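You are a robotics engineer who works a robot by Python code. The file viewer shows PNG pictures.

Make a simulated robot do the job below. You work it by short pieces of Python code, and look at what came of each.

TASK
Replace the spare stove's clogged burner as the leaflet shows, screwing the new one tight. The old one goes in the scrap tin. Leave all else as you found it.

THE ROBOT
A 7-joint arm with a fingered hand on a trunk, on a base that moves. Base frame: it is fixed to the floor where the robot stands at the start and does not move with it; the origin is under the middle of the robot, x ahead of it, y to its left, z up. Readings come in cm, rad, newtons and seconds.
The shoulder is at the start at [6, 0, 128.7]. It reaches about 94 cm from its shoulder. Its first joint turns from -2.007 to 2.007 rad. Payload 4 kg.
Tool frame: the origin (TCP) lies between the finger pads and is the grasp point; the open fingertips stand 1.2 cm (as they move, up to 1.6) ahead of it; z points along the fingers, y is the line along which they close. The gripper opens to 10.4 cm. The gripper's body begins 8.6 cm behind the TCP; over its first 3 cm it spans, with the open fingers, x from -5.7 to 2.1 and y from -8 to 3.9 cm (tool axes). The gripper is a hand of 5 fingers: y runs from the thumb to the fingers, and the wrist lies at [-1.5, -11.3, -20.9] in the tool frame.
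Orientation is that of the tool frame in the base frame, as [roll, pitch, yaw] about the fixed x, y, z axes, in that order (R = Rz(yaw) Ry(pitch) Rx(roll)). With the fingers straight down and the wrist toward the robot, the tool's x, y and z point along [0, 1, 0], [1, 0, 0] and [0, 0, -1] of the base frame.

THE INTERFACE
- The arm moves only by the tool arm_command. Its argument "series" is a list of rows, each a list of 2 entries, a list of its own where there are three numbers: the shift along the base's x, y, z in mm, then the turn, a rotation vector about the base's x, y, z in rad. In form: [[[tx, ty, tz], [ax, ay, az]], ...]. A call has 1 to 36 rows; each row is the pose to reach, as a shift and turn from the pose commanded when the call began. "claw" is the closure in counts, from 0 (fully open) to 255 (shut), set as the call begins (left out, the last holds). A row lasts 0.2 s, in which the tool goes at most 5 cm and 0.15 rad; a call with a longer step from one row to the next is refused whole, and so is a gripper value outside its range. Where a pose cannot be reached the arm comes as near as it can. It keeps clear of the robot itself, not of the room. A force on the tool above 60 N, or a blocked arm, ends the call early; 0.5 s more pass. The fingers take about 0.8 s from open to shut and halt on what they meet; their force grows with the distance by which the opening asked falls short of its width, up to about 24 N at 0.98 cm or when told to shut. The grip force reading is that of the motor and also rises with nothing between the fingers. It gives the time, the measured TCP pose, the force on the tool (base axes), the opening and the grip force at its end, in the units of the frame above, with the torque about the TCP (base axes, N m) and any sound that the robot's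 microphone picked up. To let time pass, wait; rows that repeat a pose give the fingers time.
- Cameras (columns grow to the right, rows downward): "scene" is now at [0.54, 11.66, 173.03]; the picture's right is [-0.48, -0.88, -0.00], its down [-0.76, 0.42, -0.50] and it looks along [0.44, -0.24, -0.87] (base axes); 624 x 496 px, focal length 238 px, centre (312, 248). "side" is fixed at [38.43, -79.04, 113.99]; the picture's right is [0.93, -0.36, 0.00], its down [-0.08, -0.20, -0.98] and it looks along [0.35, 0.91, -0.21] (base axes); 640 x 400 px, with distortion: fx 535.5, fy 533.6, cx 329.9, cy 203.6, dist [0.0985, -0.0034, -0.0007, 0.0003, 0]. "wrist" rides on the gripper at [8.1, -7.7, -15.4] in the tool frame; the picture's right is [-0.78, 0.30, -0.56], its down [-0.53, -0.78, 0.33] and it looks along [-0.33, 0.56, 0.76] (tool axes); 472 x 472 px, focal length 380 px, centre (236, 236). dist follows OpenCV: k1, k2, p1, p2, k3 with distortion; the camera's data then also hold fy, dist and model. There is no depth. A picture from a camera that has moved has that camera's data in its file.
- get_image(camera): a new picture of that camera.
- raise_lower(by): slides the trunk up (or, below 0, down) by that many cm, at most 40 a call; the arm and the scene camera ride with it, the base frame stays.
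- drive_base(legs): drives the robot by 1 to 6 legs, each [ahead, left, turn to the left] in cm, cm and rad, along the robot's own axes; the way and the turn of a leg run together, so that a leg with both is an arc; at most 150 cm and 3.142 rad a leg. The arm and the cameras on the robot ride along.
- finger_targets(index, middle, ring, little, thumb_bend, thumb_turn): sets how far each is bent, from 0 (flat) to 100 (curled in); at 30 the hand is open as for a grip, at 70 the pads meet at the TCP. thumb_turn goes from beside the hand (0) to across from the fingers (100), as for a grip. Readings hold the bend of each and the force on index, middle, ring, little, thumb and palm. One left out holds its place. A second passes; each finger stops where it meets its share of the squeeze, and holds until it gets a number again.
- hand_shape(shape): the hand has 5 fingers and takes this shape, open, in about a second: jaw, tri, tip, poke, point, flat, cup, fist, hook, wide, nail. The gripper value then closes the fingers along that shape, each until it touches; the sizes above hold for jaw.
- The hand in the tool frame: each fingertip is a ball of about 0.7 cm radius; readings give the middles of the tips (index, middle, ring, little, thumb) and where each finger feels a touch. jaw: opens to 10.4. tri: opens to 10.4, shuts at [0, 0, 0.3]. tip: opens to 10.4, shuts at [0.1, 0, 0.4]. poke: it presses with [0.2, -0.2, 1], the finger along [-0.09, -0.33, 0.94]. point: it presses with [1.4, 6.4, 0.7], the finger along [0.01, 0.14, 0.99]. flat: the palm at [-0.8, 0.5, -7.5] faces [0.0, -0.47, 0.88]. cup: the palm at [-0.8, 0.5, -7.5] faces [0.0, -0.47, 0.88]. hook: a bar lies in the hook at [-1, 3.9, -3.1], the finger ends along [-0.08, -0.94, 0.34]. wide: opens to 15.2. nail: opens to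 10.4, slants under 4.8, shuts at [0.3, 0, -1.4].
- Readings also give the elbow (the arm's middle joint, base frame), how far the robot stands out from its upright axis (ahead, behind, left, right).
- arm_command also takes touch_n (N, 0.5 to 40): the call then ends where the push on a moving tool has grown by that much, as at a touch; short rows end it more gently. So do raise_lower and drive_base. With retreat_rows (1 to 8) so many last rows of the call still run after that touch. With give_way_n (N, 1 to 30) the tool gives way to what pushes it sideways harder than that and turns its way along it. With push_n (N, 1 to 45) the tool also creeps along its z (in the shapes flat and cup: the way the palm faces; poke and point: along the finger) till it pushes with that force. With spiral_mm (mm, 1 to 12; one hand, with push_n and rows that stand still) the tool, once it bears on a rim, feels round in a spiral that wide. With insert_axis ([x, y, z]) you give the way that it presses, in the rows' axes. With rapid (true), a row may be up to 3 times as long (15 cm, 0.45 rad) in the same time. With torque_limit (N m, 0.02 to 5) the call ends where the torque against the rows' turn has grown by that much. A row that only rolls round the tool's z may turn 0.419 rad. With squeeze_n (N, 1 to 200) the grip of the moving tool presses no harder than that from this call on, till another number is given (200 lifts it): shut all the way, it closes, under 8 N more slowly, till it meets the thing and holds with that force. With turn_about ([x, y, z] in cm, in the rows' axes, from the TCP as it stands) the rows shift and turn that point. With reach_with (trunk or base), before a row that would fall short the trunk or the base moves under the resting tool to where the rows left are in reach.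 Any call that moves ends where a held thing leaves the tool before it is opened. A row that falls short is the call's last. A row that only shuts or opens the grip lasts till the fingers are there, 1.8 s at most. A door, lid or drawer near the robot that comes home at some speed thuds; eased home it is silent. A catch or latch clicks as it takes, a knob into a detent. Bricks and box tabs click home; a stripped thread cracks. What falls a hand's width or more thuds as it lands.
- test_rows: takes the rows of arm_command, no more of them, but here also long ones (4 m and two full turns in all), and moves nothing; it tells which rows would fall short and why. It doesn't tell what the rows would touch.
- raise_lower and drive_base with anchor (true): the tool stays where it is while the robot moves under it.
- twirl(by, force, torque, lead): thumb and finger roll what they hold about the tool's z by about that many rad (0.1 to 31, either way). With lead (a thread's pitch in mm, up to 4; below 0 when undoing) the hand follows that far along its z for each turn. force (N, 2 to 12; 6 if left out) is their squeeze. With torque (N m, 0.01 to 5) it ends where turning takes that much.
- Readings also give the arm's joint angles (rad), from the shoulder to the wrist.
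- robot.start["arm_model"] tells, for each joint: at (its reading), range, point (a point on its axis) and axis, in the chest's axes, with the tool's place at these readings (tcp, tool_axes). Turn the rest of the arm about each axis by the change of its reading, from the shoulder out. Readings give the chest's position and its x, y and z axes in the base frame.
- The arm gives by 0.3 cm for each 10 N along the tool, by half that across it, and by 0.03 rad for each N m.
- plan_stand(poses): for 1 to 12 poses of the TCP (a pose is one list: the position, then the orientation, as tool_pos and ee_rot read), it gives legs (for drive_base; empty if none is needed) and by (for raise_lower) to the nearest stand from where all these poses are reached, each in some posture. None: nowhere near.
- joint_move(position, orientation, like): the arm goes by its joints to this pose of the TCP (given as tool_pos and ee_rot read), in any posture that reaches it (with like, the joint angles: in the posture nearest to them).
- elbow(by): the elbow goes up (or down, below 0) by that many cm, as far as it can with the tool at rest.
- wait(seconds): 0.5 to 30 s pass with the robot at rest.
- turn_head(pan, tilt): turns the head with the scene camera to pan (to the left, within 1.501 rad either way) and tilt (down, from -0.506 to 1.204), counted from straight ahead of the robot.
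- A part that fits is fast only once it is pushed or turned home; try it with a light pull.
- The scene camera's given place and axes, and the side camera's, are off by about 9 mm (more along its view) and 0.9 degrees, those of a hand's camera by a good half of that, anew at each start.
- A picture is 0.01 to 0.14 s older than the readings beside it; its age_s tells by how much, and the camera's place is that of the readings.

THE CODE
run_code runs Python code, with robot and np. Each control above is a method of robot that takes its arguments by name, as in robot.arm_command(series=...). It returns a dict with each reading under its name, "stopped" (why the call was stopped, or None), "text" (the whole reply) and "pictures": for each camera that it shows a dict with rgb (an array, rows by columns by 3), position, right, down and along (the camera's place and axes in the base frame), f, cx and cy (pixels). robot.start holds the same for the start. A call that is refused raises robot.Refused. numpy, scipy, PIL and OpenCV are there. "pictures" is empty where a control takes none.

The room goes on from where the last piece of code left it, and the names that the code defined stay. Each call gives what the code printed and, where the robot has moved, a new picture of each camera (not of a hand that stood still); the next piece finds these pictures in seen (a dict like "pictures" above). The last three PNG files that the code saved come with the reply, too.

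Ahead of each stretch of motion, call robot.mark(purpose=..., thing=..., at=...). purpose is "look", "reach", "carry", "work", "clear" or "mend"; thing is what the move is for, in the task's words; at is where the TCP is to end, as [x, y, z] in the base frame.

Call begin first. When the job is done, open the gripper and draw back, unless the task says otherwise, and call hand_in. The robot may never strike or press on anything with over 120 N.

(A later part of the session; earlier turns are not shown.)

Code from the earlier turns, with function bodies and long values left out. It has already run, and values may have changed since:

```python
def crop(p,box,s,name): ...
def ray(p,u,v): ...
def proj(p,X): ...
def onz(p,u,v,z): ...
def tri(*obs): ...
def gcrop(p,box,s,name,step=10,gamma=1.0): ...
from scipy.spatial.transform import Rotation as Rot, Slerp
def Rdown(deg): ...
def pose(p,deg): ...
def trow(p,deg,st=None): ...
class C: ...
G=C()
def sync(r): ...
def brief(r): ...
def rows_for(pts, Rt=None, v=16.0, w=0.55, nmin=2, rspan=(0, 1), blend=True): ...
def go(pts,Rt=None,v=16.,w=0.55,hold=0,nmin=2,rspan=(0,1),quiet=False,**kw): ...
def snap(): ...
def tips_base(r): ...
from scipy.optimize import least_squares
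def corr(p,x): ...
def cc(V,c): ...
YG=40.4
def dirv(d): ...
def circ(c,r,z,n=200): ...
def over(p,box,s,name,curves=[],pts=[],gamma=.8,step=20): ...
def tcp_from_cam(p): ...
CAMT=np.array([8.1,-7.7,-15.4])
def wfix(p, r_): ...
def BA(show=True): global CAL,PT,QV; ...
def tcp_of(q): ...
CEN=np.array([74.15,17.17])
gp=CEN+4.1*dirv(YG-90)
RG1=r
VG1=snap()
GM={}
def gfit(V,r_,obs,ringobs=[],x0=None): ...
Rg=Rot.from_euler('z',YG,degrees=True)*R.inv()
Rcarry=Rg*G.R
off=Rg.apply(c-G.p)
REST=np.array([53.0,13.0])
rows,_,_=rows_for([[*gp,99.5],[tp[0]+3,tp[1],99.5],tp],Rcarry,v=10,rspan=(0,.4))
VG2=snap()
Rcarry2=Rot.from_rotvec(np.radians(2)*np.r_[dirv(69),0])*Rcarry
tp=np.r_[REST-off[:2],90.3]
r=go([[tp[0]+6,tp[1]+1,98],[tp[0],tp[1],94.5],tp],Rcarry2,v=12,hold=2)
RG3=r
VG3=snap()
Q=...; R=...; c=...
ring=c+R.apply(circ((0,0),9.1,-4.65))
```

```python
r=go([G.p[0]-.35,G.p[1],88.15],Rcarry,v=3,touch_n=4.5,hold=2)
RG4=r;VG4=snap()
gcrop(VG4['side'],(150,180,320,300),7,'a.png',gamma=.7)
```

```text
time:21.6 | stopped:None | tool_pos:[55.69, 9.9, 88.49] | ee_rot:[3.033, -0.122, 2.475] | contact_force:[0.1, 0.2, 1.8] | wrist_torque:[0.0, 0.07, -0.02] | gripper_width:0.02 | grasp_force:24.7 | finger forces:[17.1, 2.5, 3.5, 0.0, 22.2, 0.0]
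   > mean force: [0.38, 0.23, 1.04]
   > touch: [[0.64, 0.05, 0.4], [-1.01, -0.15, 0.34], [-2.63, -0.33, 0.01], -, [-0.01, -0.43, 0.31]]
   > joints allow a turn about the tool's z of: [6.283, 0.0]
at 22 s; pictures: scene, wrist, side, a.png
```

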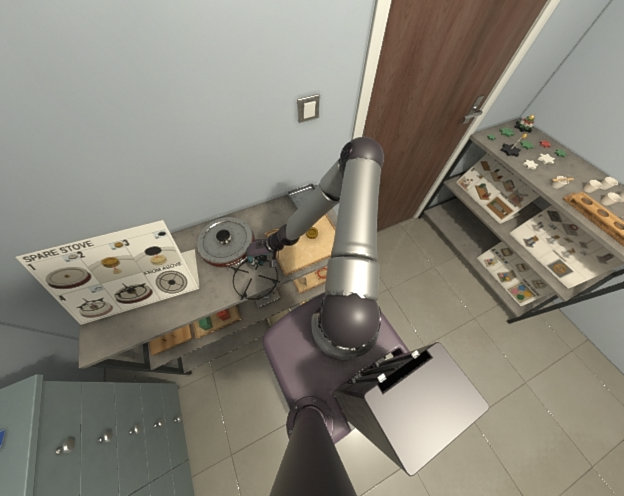

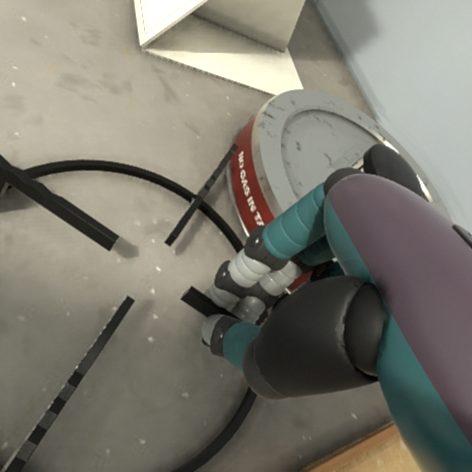

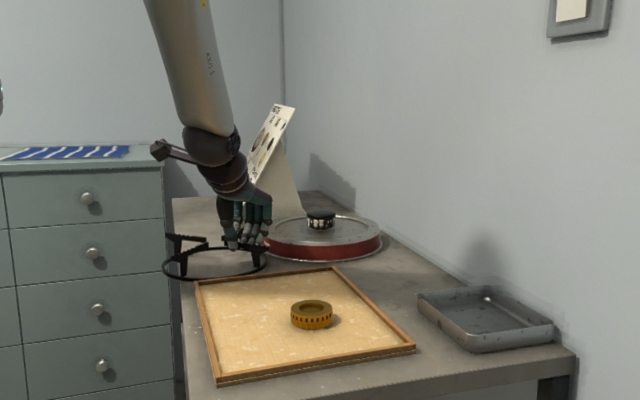

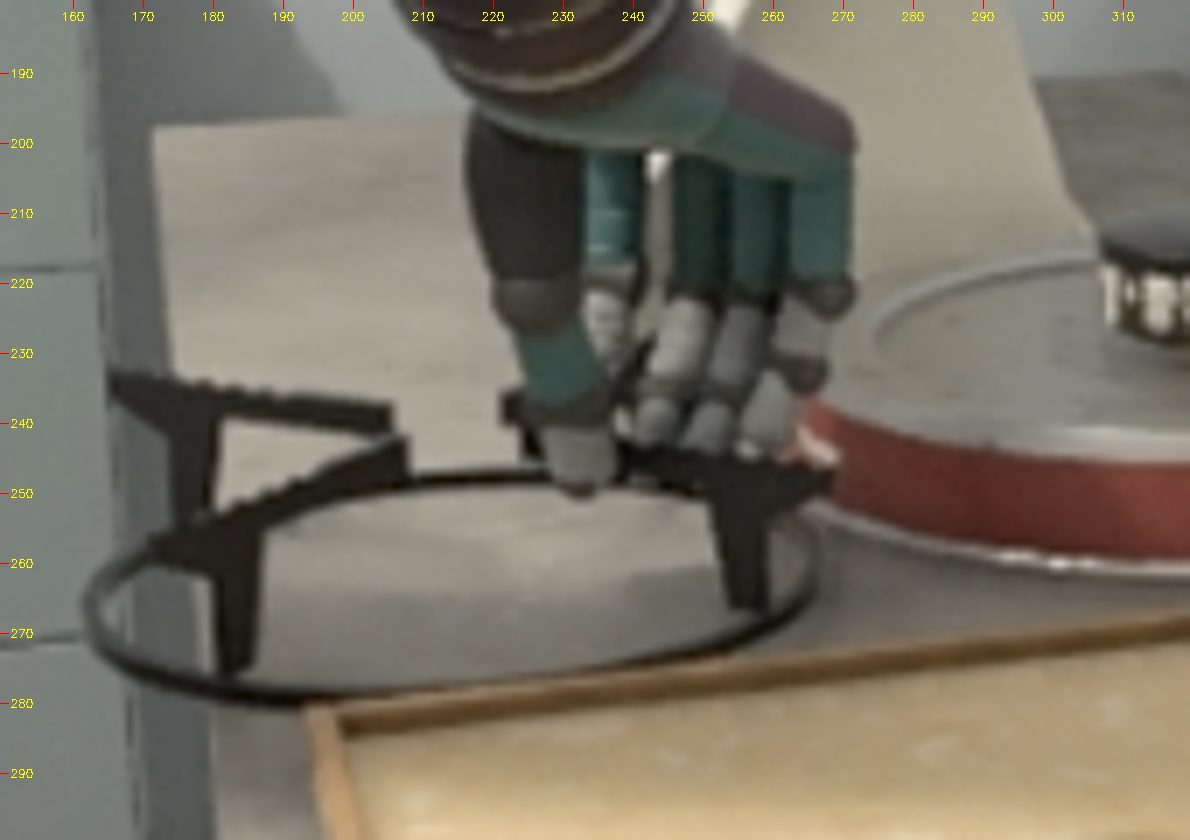

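```python
robot.mark(purpose='clear',thing='pan support',at=[G.p[0]+1,G.p[1],95])
r=robot.arm_command(series=[[[0,0,0],[0,0,0]]]*2,claw=175); brief(r)
r=go([G.p[0]+.3,G.p[1]+.3,95],v=12)
RG5=r;VG5=snap()
CAP=np.array([74.0,17.15])
robot.mark(purpose='reach',thing='burner cap',at=[*CAP,90.6])
r=robot.hand_shape(shape='tri'); print(r['fingertips'],r['bend'])
r=go([[68,14.5,97],[*CAP,94.5]],Rdown(20),v=16,claw=62); print(r['fingertips'])
RC0=r;VC0=snap()
w=corr(wfix(VC0['wrist'],r),CAL['wrist'])
over(w,(60,160,330,460),3.6,'a.png',[circ(CAP,2.85,90.5),circ(CAP,9.25,87.85)],list(tips_base(r)),gamma=.6)
over(cc(VC0,'side'),(270,160,380,250),10,'b.png',[circ(CAP,2.85,90.5),circ(CAP,2.85,90.0),circ(CAP,2.55,88)],list(tips_base(r)),step=10,gamma=.6)
```

```text
time:24.2 | stopped:None | tool_pos:[55.66, 9.85, 88.54] | ee_rot:[3.033, -0.122, 2.475] | contact_force:[-0.3, -0.6, 0.7] | wrist_torque:[-0.01, 0.0, 0.0] | gripper_width:3.34 | grasp_force:0.0 | finger forces:[0.1, 0.1, 0.0, 0.1, 0.0, 0.0]
   > mean force: [-0.01, 0.13, -0.03]
   > joints allow a turn about the tool's z of: [6.283, 0.0]
time:25.7 | stopped:None | tool_pos:[55.94, 10.07, 95.08] | ee_rot:[3.033, -0.12, 2.475] | contact_force:[-0.7, -0.8, -1.2] | wrist_torque:[-0.01, 0.04, -0.02] | gripper_width:3.34 | grasp_force:0.1 | finger forces:[0.0, 0.0, 0.0, 0.0, 0.1, 0.0]
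   > joints allow a turn about the tool's z of: [0.0, 0.0]
[[0.76, 5.58, 0.4], [-0.96, 5.75, 0.4], [-2.46, -0.77, -5.24], [-3.56, -0.96, -5.84], [0.01, -5.8, 0.24]] [32.0, 30.0, 93.0, 93.0, 33.0, 98.0]
time:29.5 | stopped:None | tool_pos:[74.23, 17.26, 94.68] | ee_rot:[-3.139, 0.0, 1.925] | contact_force:[0.4, 0.3, 0.0] | wrist_torque:[-0.02, -0.01, -0.04] | gripper_width:7.77 | grasp_force:0.0 | finger forces:[0.0, 0.0, 0.0, 0.0, 0.1, 0.0]
   > joints allow a turn about the tool's z of: [2.269, -1.92]
[[0.77, 4.6, 0.4], [-1.0, 4.57, 0.41], [-2.44, -0.68, -5.49], [-3.69, -0.78, -6.24], [-0.04, -4.72, 0.31]]
at 30 s; pictures: scene, wrist, side, a.png, b.png
```

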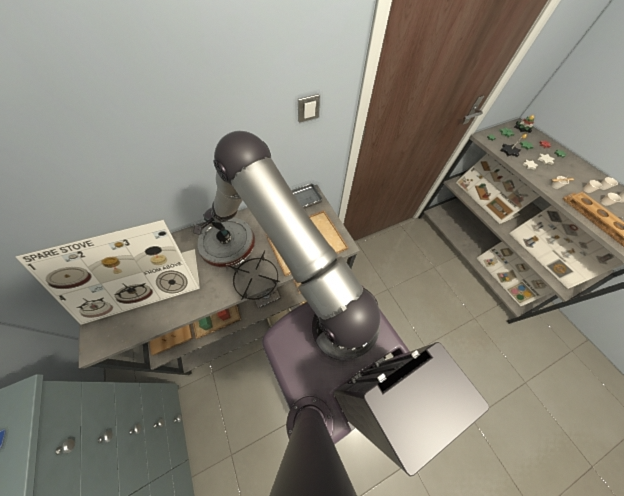

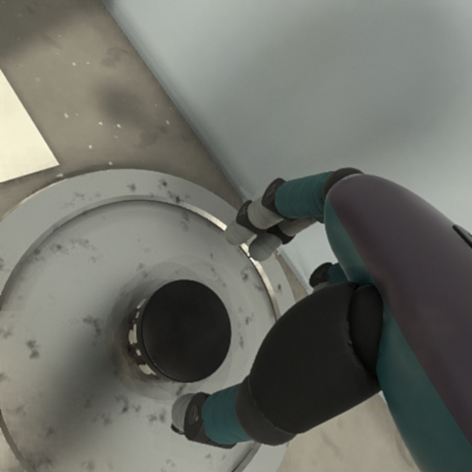

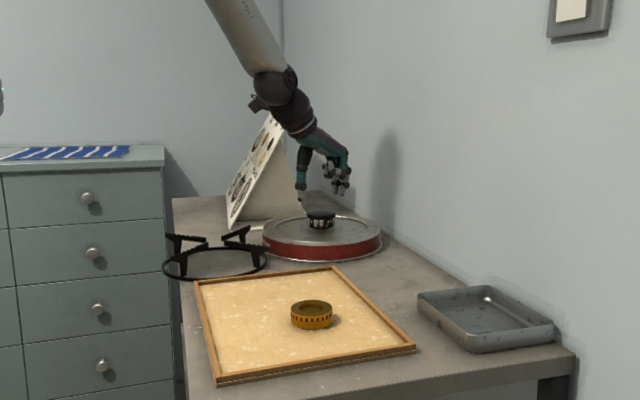

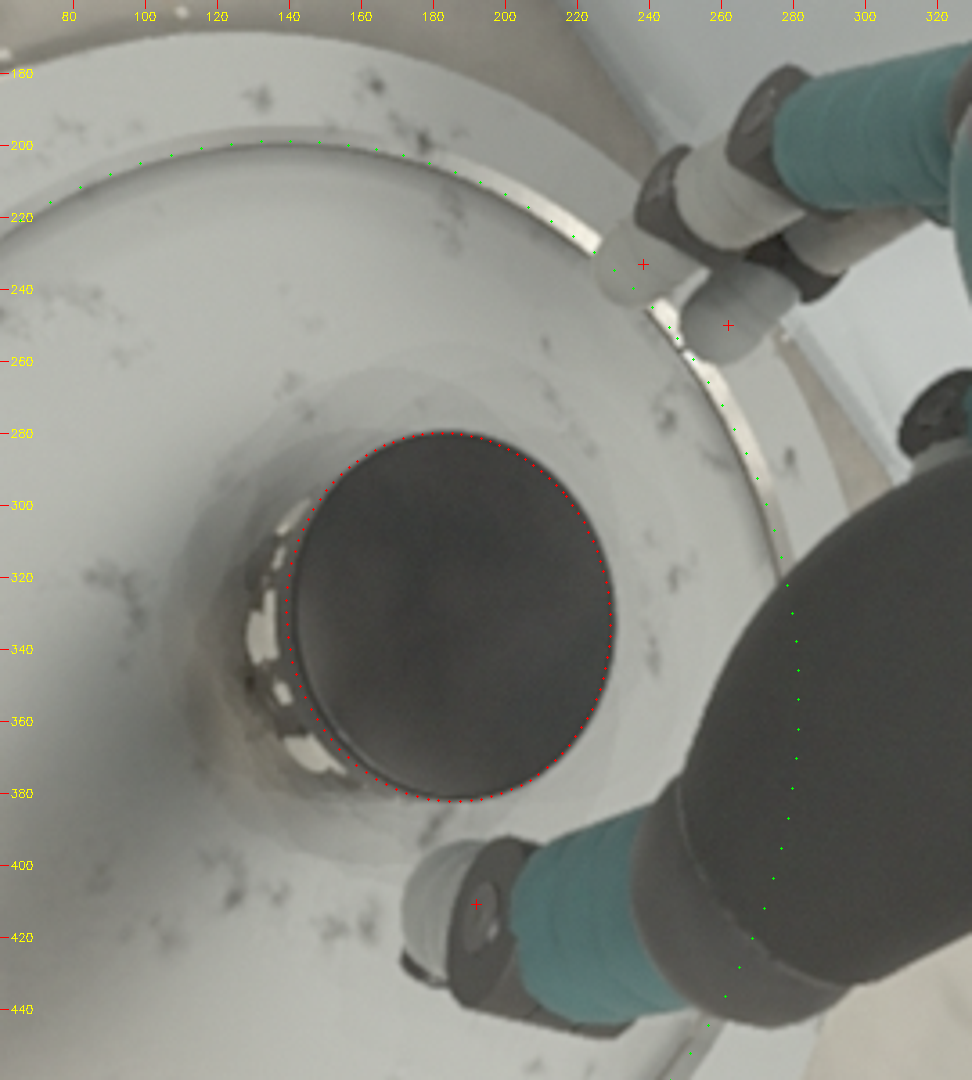

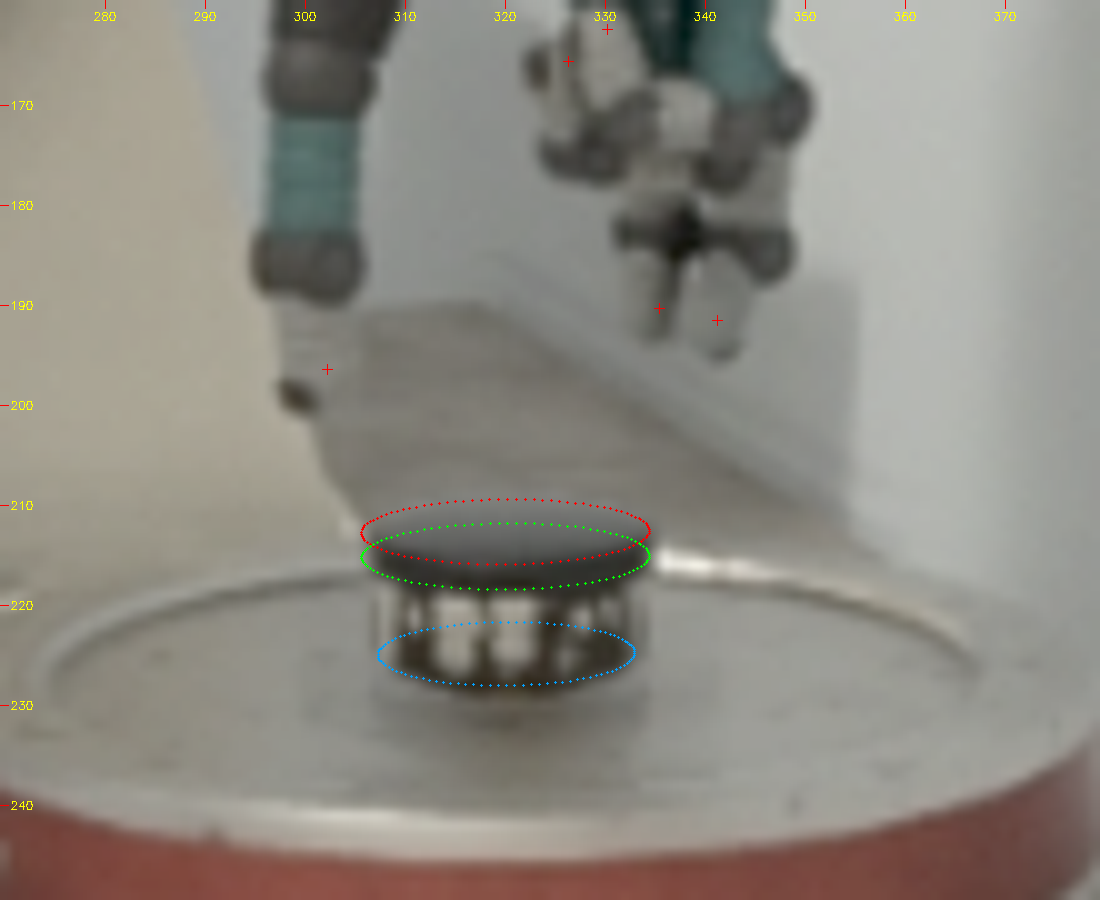

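```python
def upd(r_,V,k=.6):
    Rr=Rot.from_euler('xyz',r_['ee_rot'])
    m=.5*(np.array(r_['tool_pos'])+V['wrist']['position']-Rr.apply(CAMT))
    print('meas-cmd',(m-G.p).round(2)); G.p=G.p+k*(m-G.p)
upd(RC0,VC0,.8)
CAP=np.array([74.08,17.15])
def over_c(c,deg,dx=-0.08,dy=0.0): # TCP xy that puts tool point (dx,dy) over c
    return np.array(c)-Rdown(deg).apply([dx,dy,0])[:2]
r=go([*over_c(CAP,20),90.55],v=8)
r=robot.arm_command(series=[[[0,0,0],[0,0,0]]]*3,claw=255,squeeze_n=10); print(r['text'])
RC1=r;VC1=snap()
gcrop(VC1['side'],(270,160,380,250),10,'a.png',gamma=.6)
```

```text
meas-cmd [0.13 0.15 0.16]
time:30.9 | stopped:None | tool_pos:[74.12, 17.18, 90.6] | ee_rot:[-3.139, -0.002, 1.925] | contact_force:[-0.2, -0.1, 0.2] | wrist_torque:[-0.01, -0.02, -0.02] | gripper_width:7.77 | grasp_force:0.0 | finger forces:[0.0, 0.0, 0.0, 0.0, 0.0, 0.0]
   > joints allow a turn about the tool's z of: [2.269, -1.745]
time: 33.0
tool_pos: [74.26, 17.09, 90.51]
ee_rot: [-3.139, -0.002, 1.925]
contact_force: [-0.2, 0.9, 0.2]
mean force: [-0.08, 0.07, 0.06]
wrist_torque: [-0.02, 0.05, 0.0]
gripper_width: 5.11
grasp_force: 9.6
shape: tri
bend: [51.0, 51.0, 99.0, 100.0, 51.0, 100.0]
finger forces: [5.2, 4.6, 0.1, 0.1, 9.6, 0.0]
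fingertips: [[0.91, 3.2, 0.36], [-0.89, 3.1, 0.39], [-2.47, -0.68, -6.07], [-3.64, -0.74, -6.67], [0.01, -3.48, 0.3]]
touch: [[0.61, 2.69, 0.46], [-0.76, 2.67, 0.36], -, -, [0.03, -3.02, 0.3]]
joint angles: [-0.192, 1.19, 0.059, 1.417, -0.372, -0.113, 0.225]
elbow: [47.08, 6.3, 141.67]
joints allow a turn about the tool's z of: [2.269, -1.745]
trunk travel left (down, up): [-86.7, 12.3]
robot x, y, heading: [8.32, 0.15, -0.001]
stands out: [72.1, 27.6, 27.6, 27.6]
chest position: [9.31, 0.19, 128.73]
chest axes: [[1.0, 0.0, -0.0021], [0.0, 1.0, -0.0011], [0.0021, 0.0011, 1.0]]
head pan, tilt: [-0.501, 1.045]
at 33 s; pictures: scene, wrist, side, a.png
```

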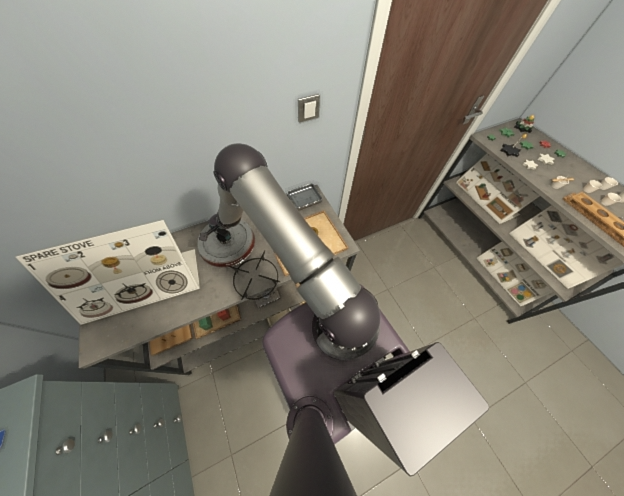

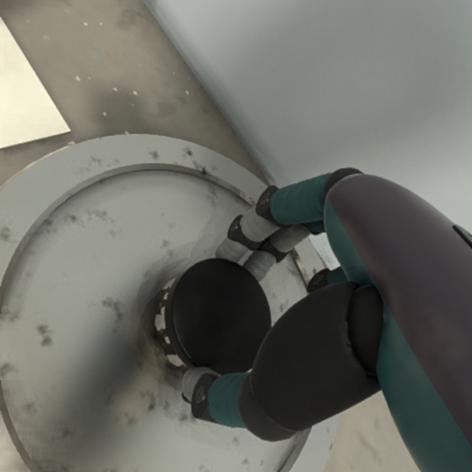

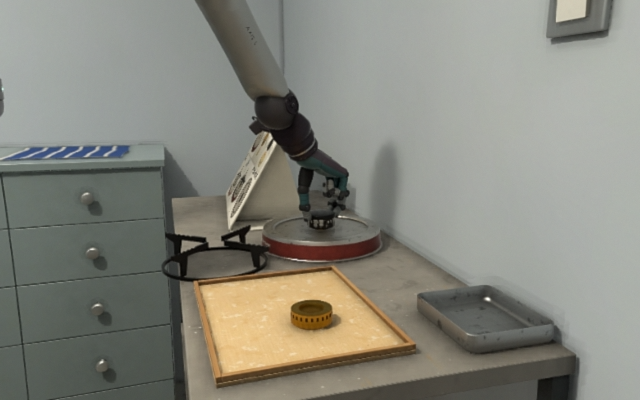

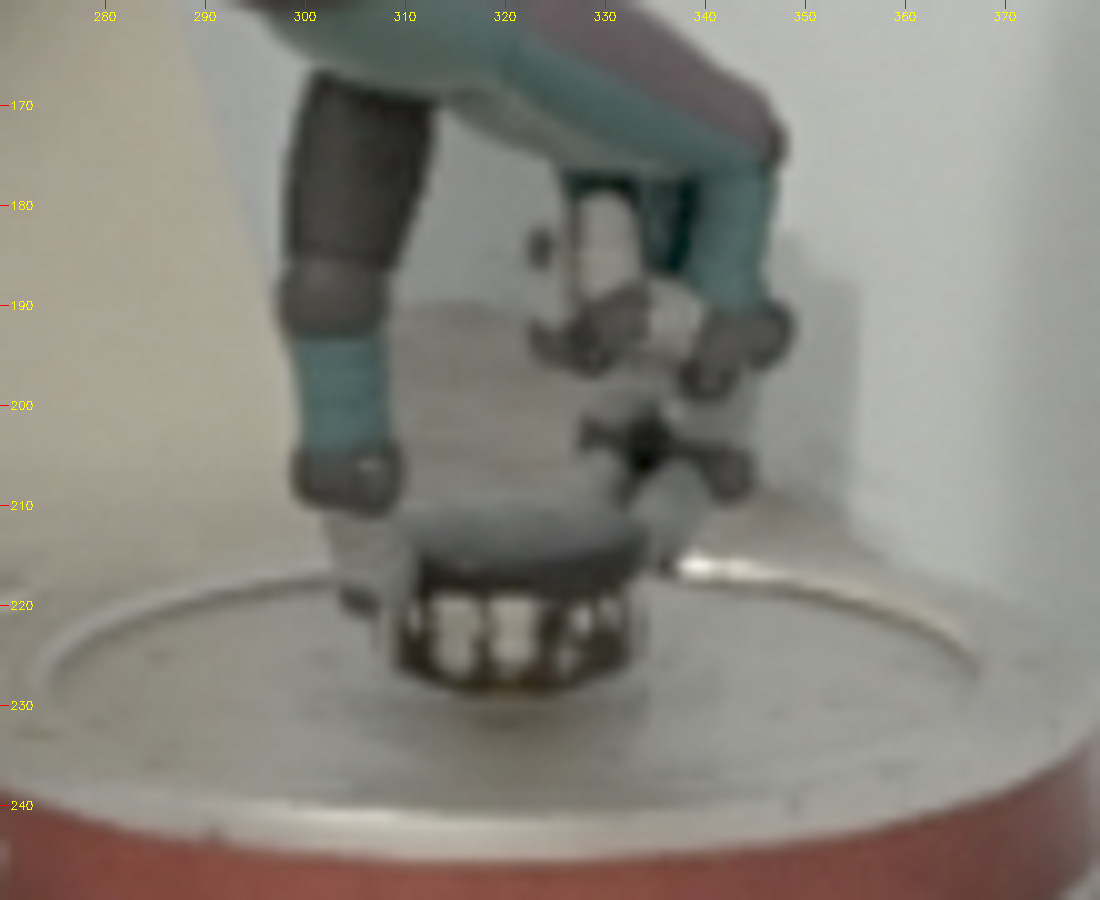

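```python
robot.mark(purpose='carry',thing='burner cap',at=[62,-6,85.6])
r=go([G.p[0],G.p[1],93.5],v=5)
RC2=r;VC2=snap()
assert r['gripper_width']>4.5 and r['contact_force'][2]>-4
r=go([[71,10,94],[62.5,-5,92],[62,-6,87.3]],v=16,hold=1)
RC3=r;VC3=snap(); upd(r,VC3,.5)
gcrop(VC2['side'],(270,160,380,250),10,'a.png',gamma=.6)
gcrop(VC3['side'],(240,230,360,340),9,'b.png',gamma=.7)
gcrop(VC2['wrist'],(100,230,300,430),5,'c.png',gamma=.6)
```

```text
time:34.4 | stopped:None | tool_pos:[74.23, 17.04, 93.46] | ee_rot:[-3.139, 0.0, 1.925] | contact_force:[0.0, -0.5, -1.3] | wrist_torque:[0.01, -0.01, -0.03] | gripper_width:5.11 | grasp_force:9.9 | finger forces:[5.1, 4.6, 0.0, 0.1, 9.6, 0.0]
   > touch: [[0.63, 2.67, 0.43], [-0.81, 2.68, 0.34], -, -, [0.08, -2.97, 0.35]]
   > joints allow a turn about the tool's z of: [2.269, -1.92]
time:38.3 | stopped:None | tool_pos:[62.03, -6.31, 87.37] | ee_rot:[-3.139, -0.002, 1.925] | contact_force:[0.0, -0.4, -1.9] | wrist_torque:[0.05, 0.02, 0.01] | gripper_width:5.05 | grasp_force:9.5 | finger forces:[5.2, 4.6, 0.1, 0.0, 9.6, 0.0]
   > touch: [[0.77, 2.65, 0.42], [-0.83, 2.77, 0.39], -, -, [0.09, -2.88, 0.28]]
   > joints allow a turn about the tool's z of: [1.222, -0.175]
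meas-cmd [-0.08 -0.24 -0.03]
at 38 s; pictures: scene, wrist, side, a.png, b.png, c.png
```

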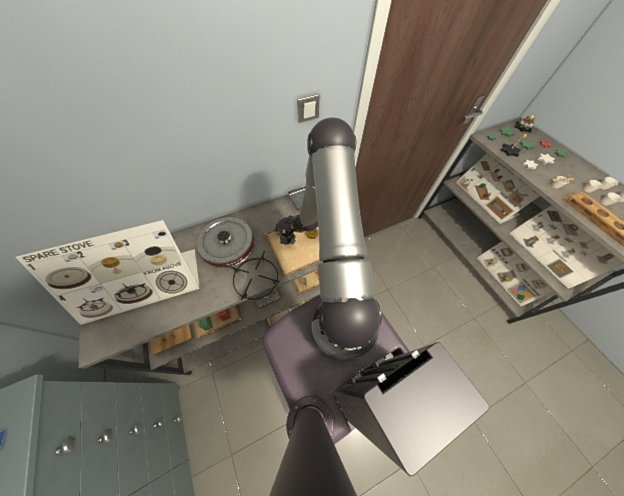

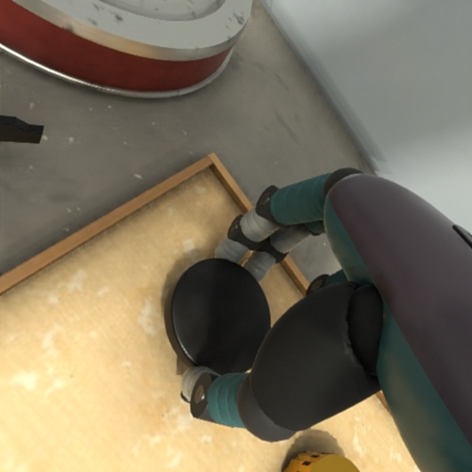

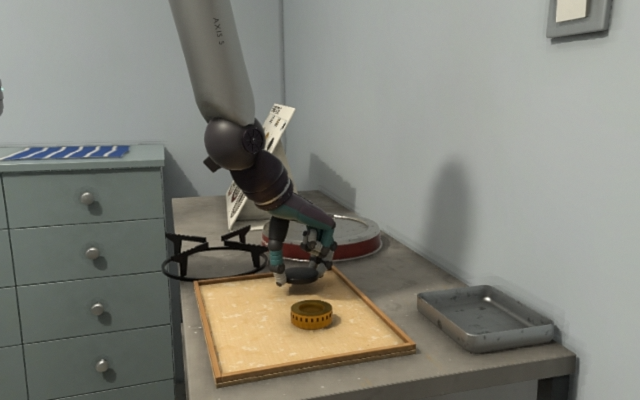

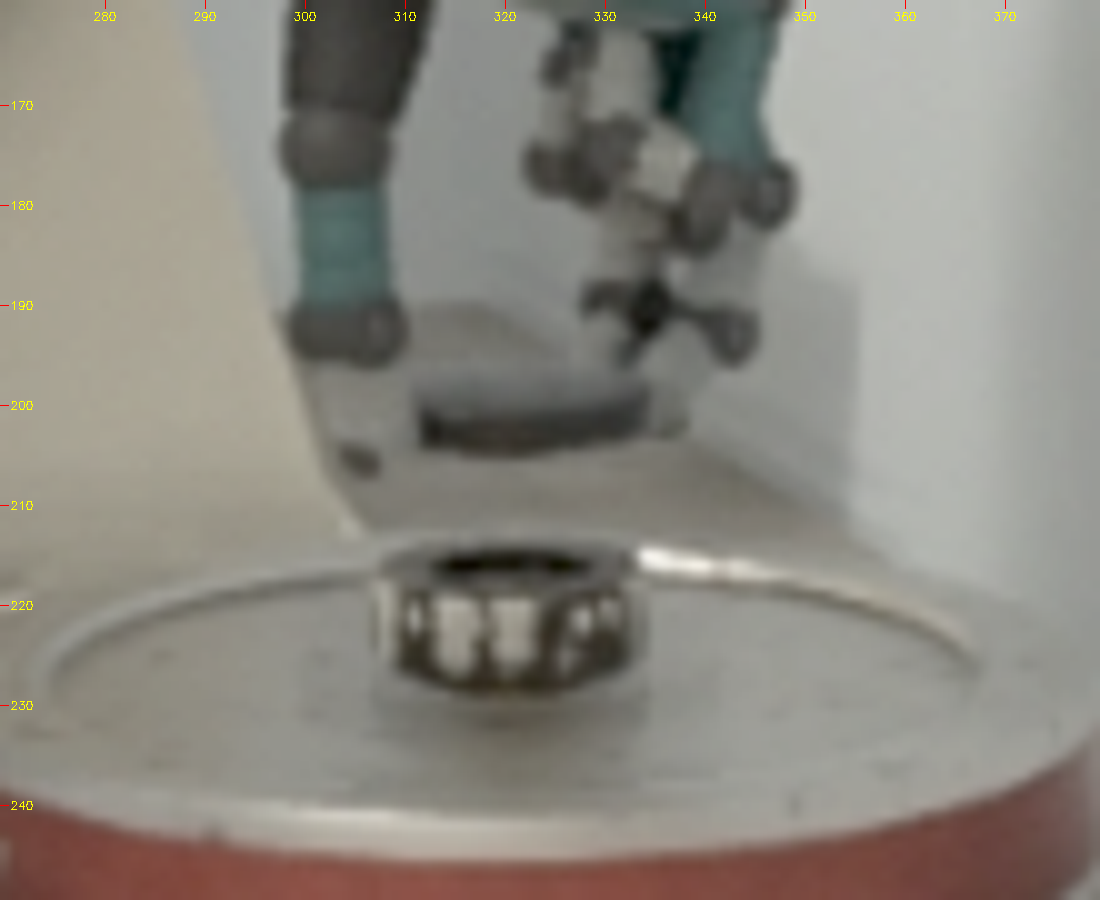

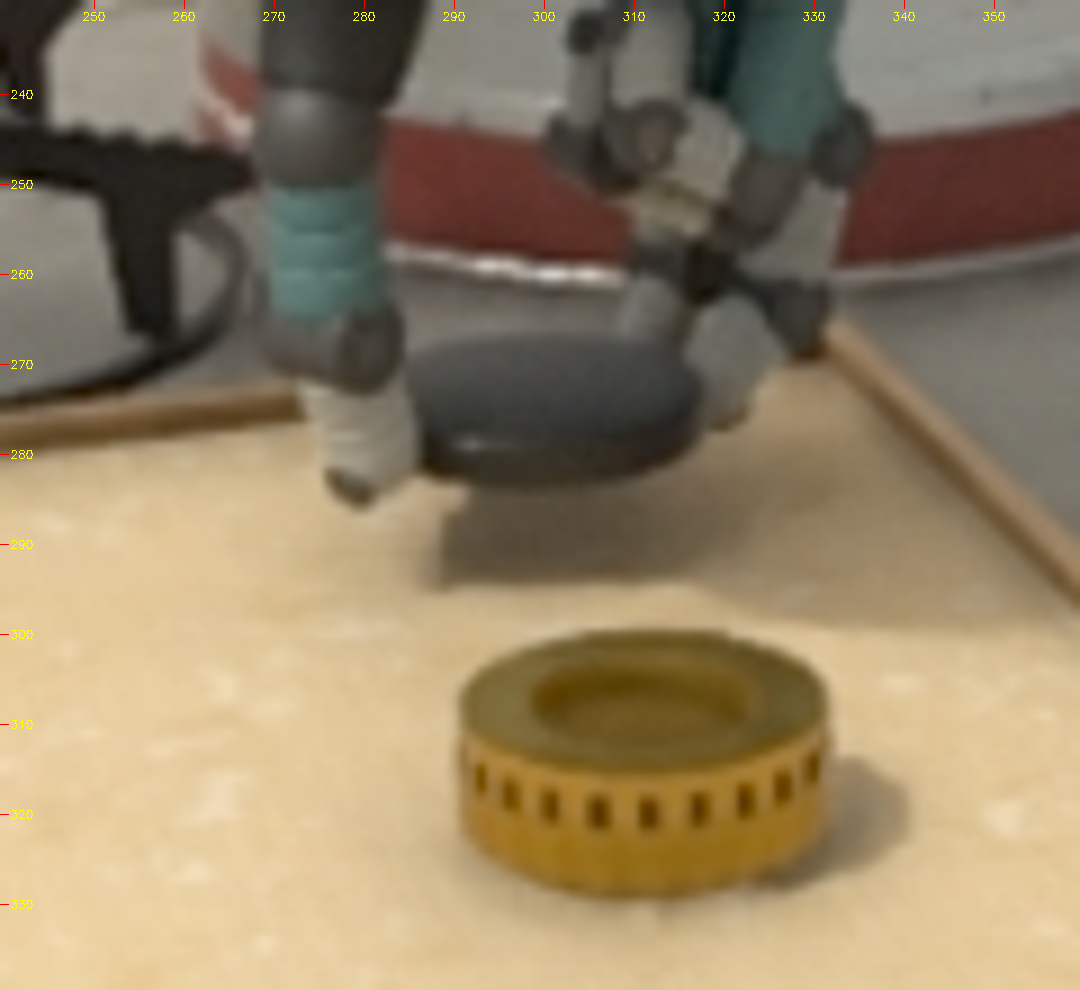

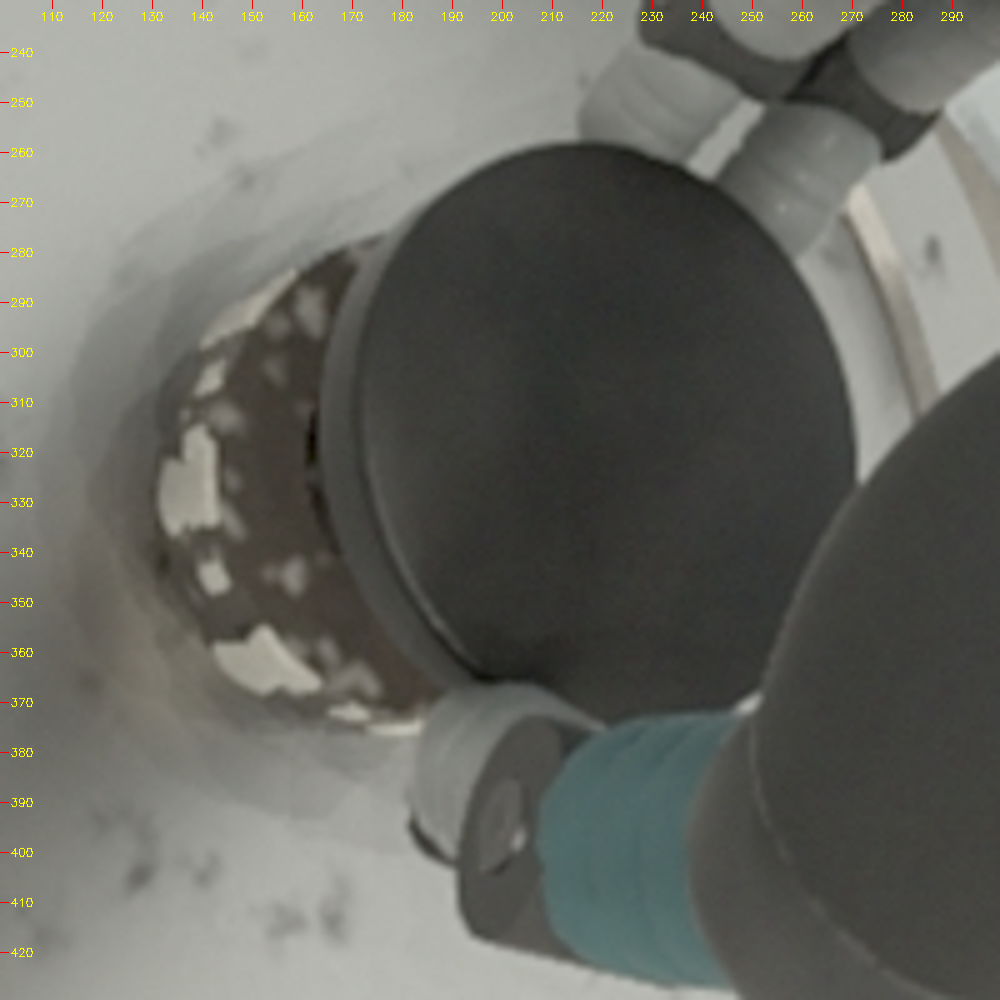

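```python
r=go([G.p[0],G.p[1],85.0],v=2.5,touch_n=2.5)
RC4=r;VC4=snap()
gcrop(VC4['side'],(240,230,360,340),9,'b.png',gamma=.7)
```

```text
time:40.1 | stopped:stopped in row 7: the force on the tool changed by as much as was asked; the commanded pose now lies on the row's line, as far along as the tool got | tool_pos:[62.04, -6.23, 85.73] | ee_rot:[-3.141, -0.002, 1.925] | contact_force:[-1.6, -0.5, 0.4] | wrist_torque:[0.05, -0.07, 0.0] | gripper_width:5.03 | grasp_force:9.8 | finger forces:[5.4, 5.7, 0.0, 0.0, 9.4, 0.1]
   > touch: [[0.87, 2.76, 0.43], [-0.83, 2.72, 0.48], -, -, [-0.03, -2.97, 0.25]]
   > joints allow a turn about the tool's z of: [1.222, -0.175]
at 40 s; pictures: scene, wrist, side, b.png
```

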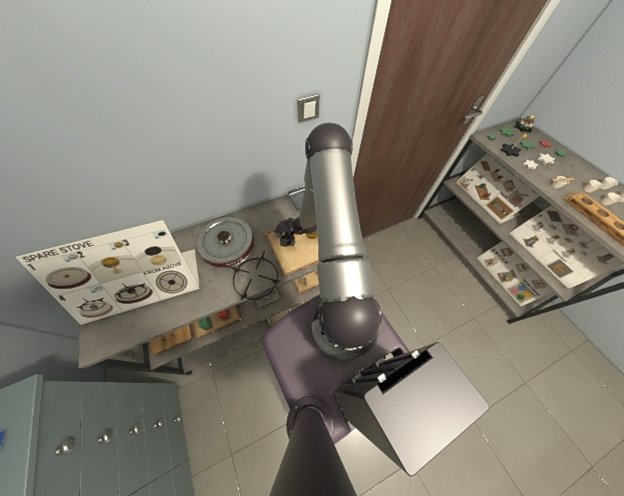

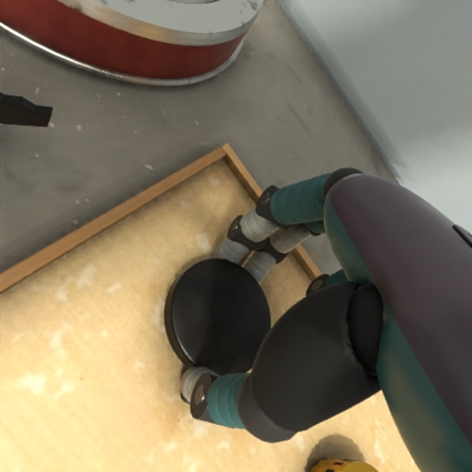

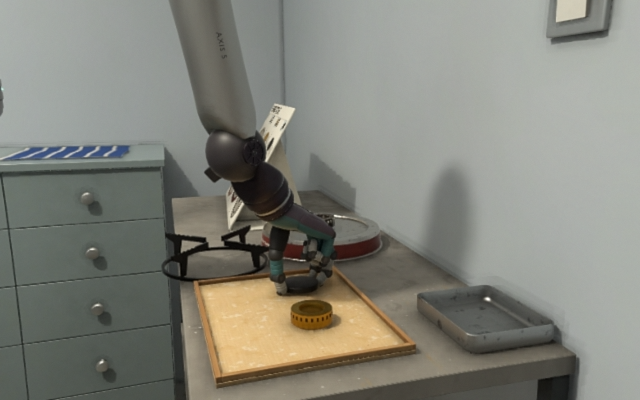

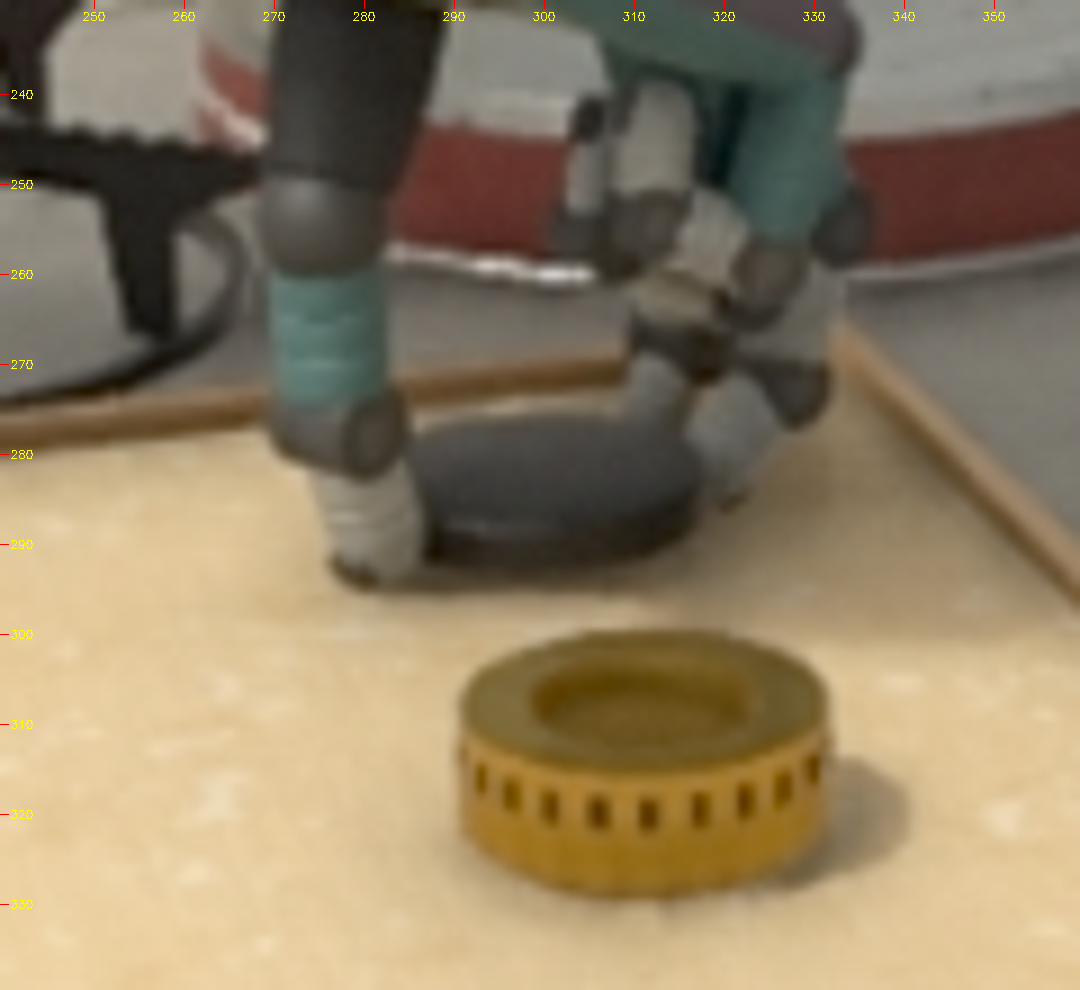

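```python
CAPREST=G.p.copy()
robot.mark(purpose='clear',thing='burner cap',at=[G.p[0],G.p[1],92])
r=robot.arm_command(series=[[[0,0,0],[0,0,0]],[[0,0,1],[0,0,0]]],claw=80); G.p=G.p+[0,0,.1]; brief(r)
r=go([G.p[0]+.5,G.p[1]+.5,92.5],v=12)
RC5=r;VC5=snap()
BUR=np.array([74.08,17.13])
robot.mark(purpose='reach',thing='clogged burner',at=[*BUR,89.45])
r=robot.hand_shape(shape='tip'); print(r['fingertips'],r['bend'])
r=go([[72,12,95],[*BUR,93.2]],Rdown(40),v=16,claw=75); print(r['fingertips'],r['joint angles'])
RB0=r;VB0=snap(); upd(r,VB0,.6)
w=corr(wfix(VB0['wrist'],r),CAL['wrist'])
over(w,(100,220,300,430),5,'a.png',[circ(BUR,2.6,89.95),circ(BUR,1.55,89.95),circ(BUR,9.25,87.85)],list(tips_base(r)),gamma=.6)
over(cc(VB0,'side'),(270,160,380,250),10,'b.png',[circ(BUR,2.6,89.95),circ(BUR,2.6,87.95)],list(tips_base(r)),step=10,gamma=.6)
over(corr(wfix(VC5['wrist'],RC5),CAL['wrist']),(0,130,330,472),3,'c.png',[circ(CAPREST,2.85,85.6)],gamma=.8)
```

```text
time:41.8 | stopped:None | tool_pos:[61.94, -6.18, 85.98] | ee_rot:[-3.139, -0.002, 1.925] | contact_force:[0.9, 0.3, 0.1] | wrist_torque:[0.04, 0.0, -0.03] | gripper_width:7.41 | grasp_force:0.1 | finger forces:[0.0, 0.2, 0.1, 0.0, 0.0, 0.1]
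   > joints allow a turn about the tool's z of: [1.222, -0.175]
time:43.2 | stopped:None | tool_pos:[62.46, -5.75, 92.59] | ee_rot:[-3.14, -0.003, 1.923] | contact_force:[0.5, -0.7, -0.2] | wrist_torque:[0.02, 0.0, 0.01] | gripper_width:7.36 | grasp_force:0.1 | finger forces:[0.0, 0.1, 0.1, 0.0, 0.0, 0.0]
   > joints allow a turn about the tool's z of: [4.014, 0.0]
[[-0.03, 5.65, 0.29], [-0.89, -0.26, -4.48], [-2.5, -0.77, -5.58], [-3.69, -0.83, -6.2], [0.04, -5.87, 0.05]] [31.0, 92.0, 95.0, 96.0, 35.0, 98.0]
time:47.3 | stopped:None | tool_pos:[74.19, 17.13, 93.23] | ee_rot:[-3.139, 0.002, 2.262] | contact_force:[-0.6, 0.0, 0.5] | wrist_torque:[-0.02, 0.01, 0.0] | gripper_width:7.42 | grasp_force:0.0 | finger forces:[0.1, 0.0, 0.0, 0.0, 0.0, 0.0]
   > joints allow a turn about the tool's z of: [2.618, -1.571]
[[-0.07, 4.28, 0.42], [-0.91, -0.34, -4.75], [-2.5, -0.77, -5.58], [-3.69, -0.83, -6.2], [-0.01, -4.37, 0.31]] [0.213, 1.262, 0.599, 1.382, -0.958, 0.127, 0.091]
meas-cmd [ 0.01 -0.01 -0.02]
at 47 s; pictures: scene, wrist, side, a.png, b.png, c.png
```

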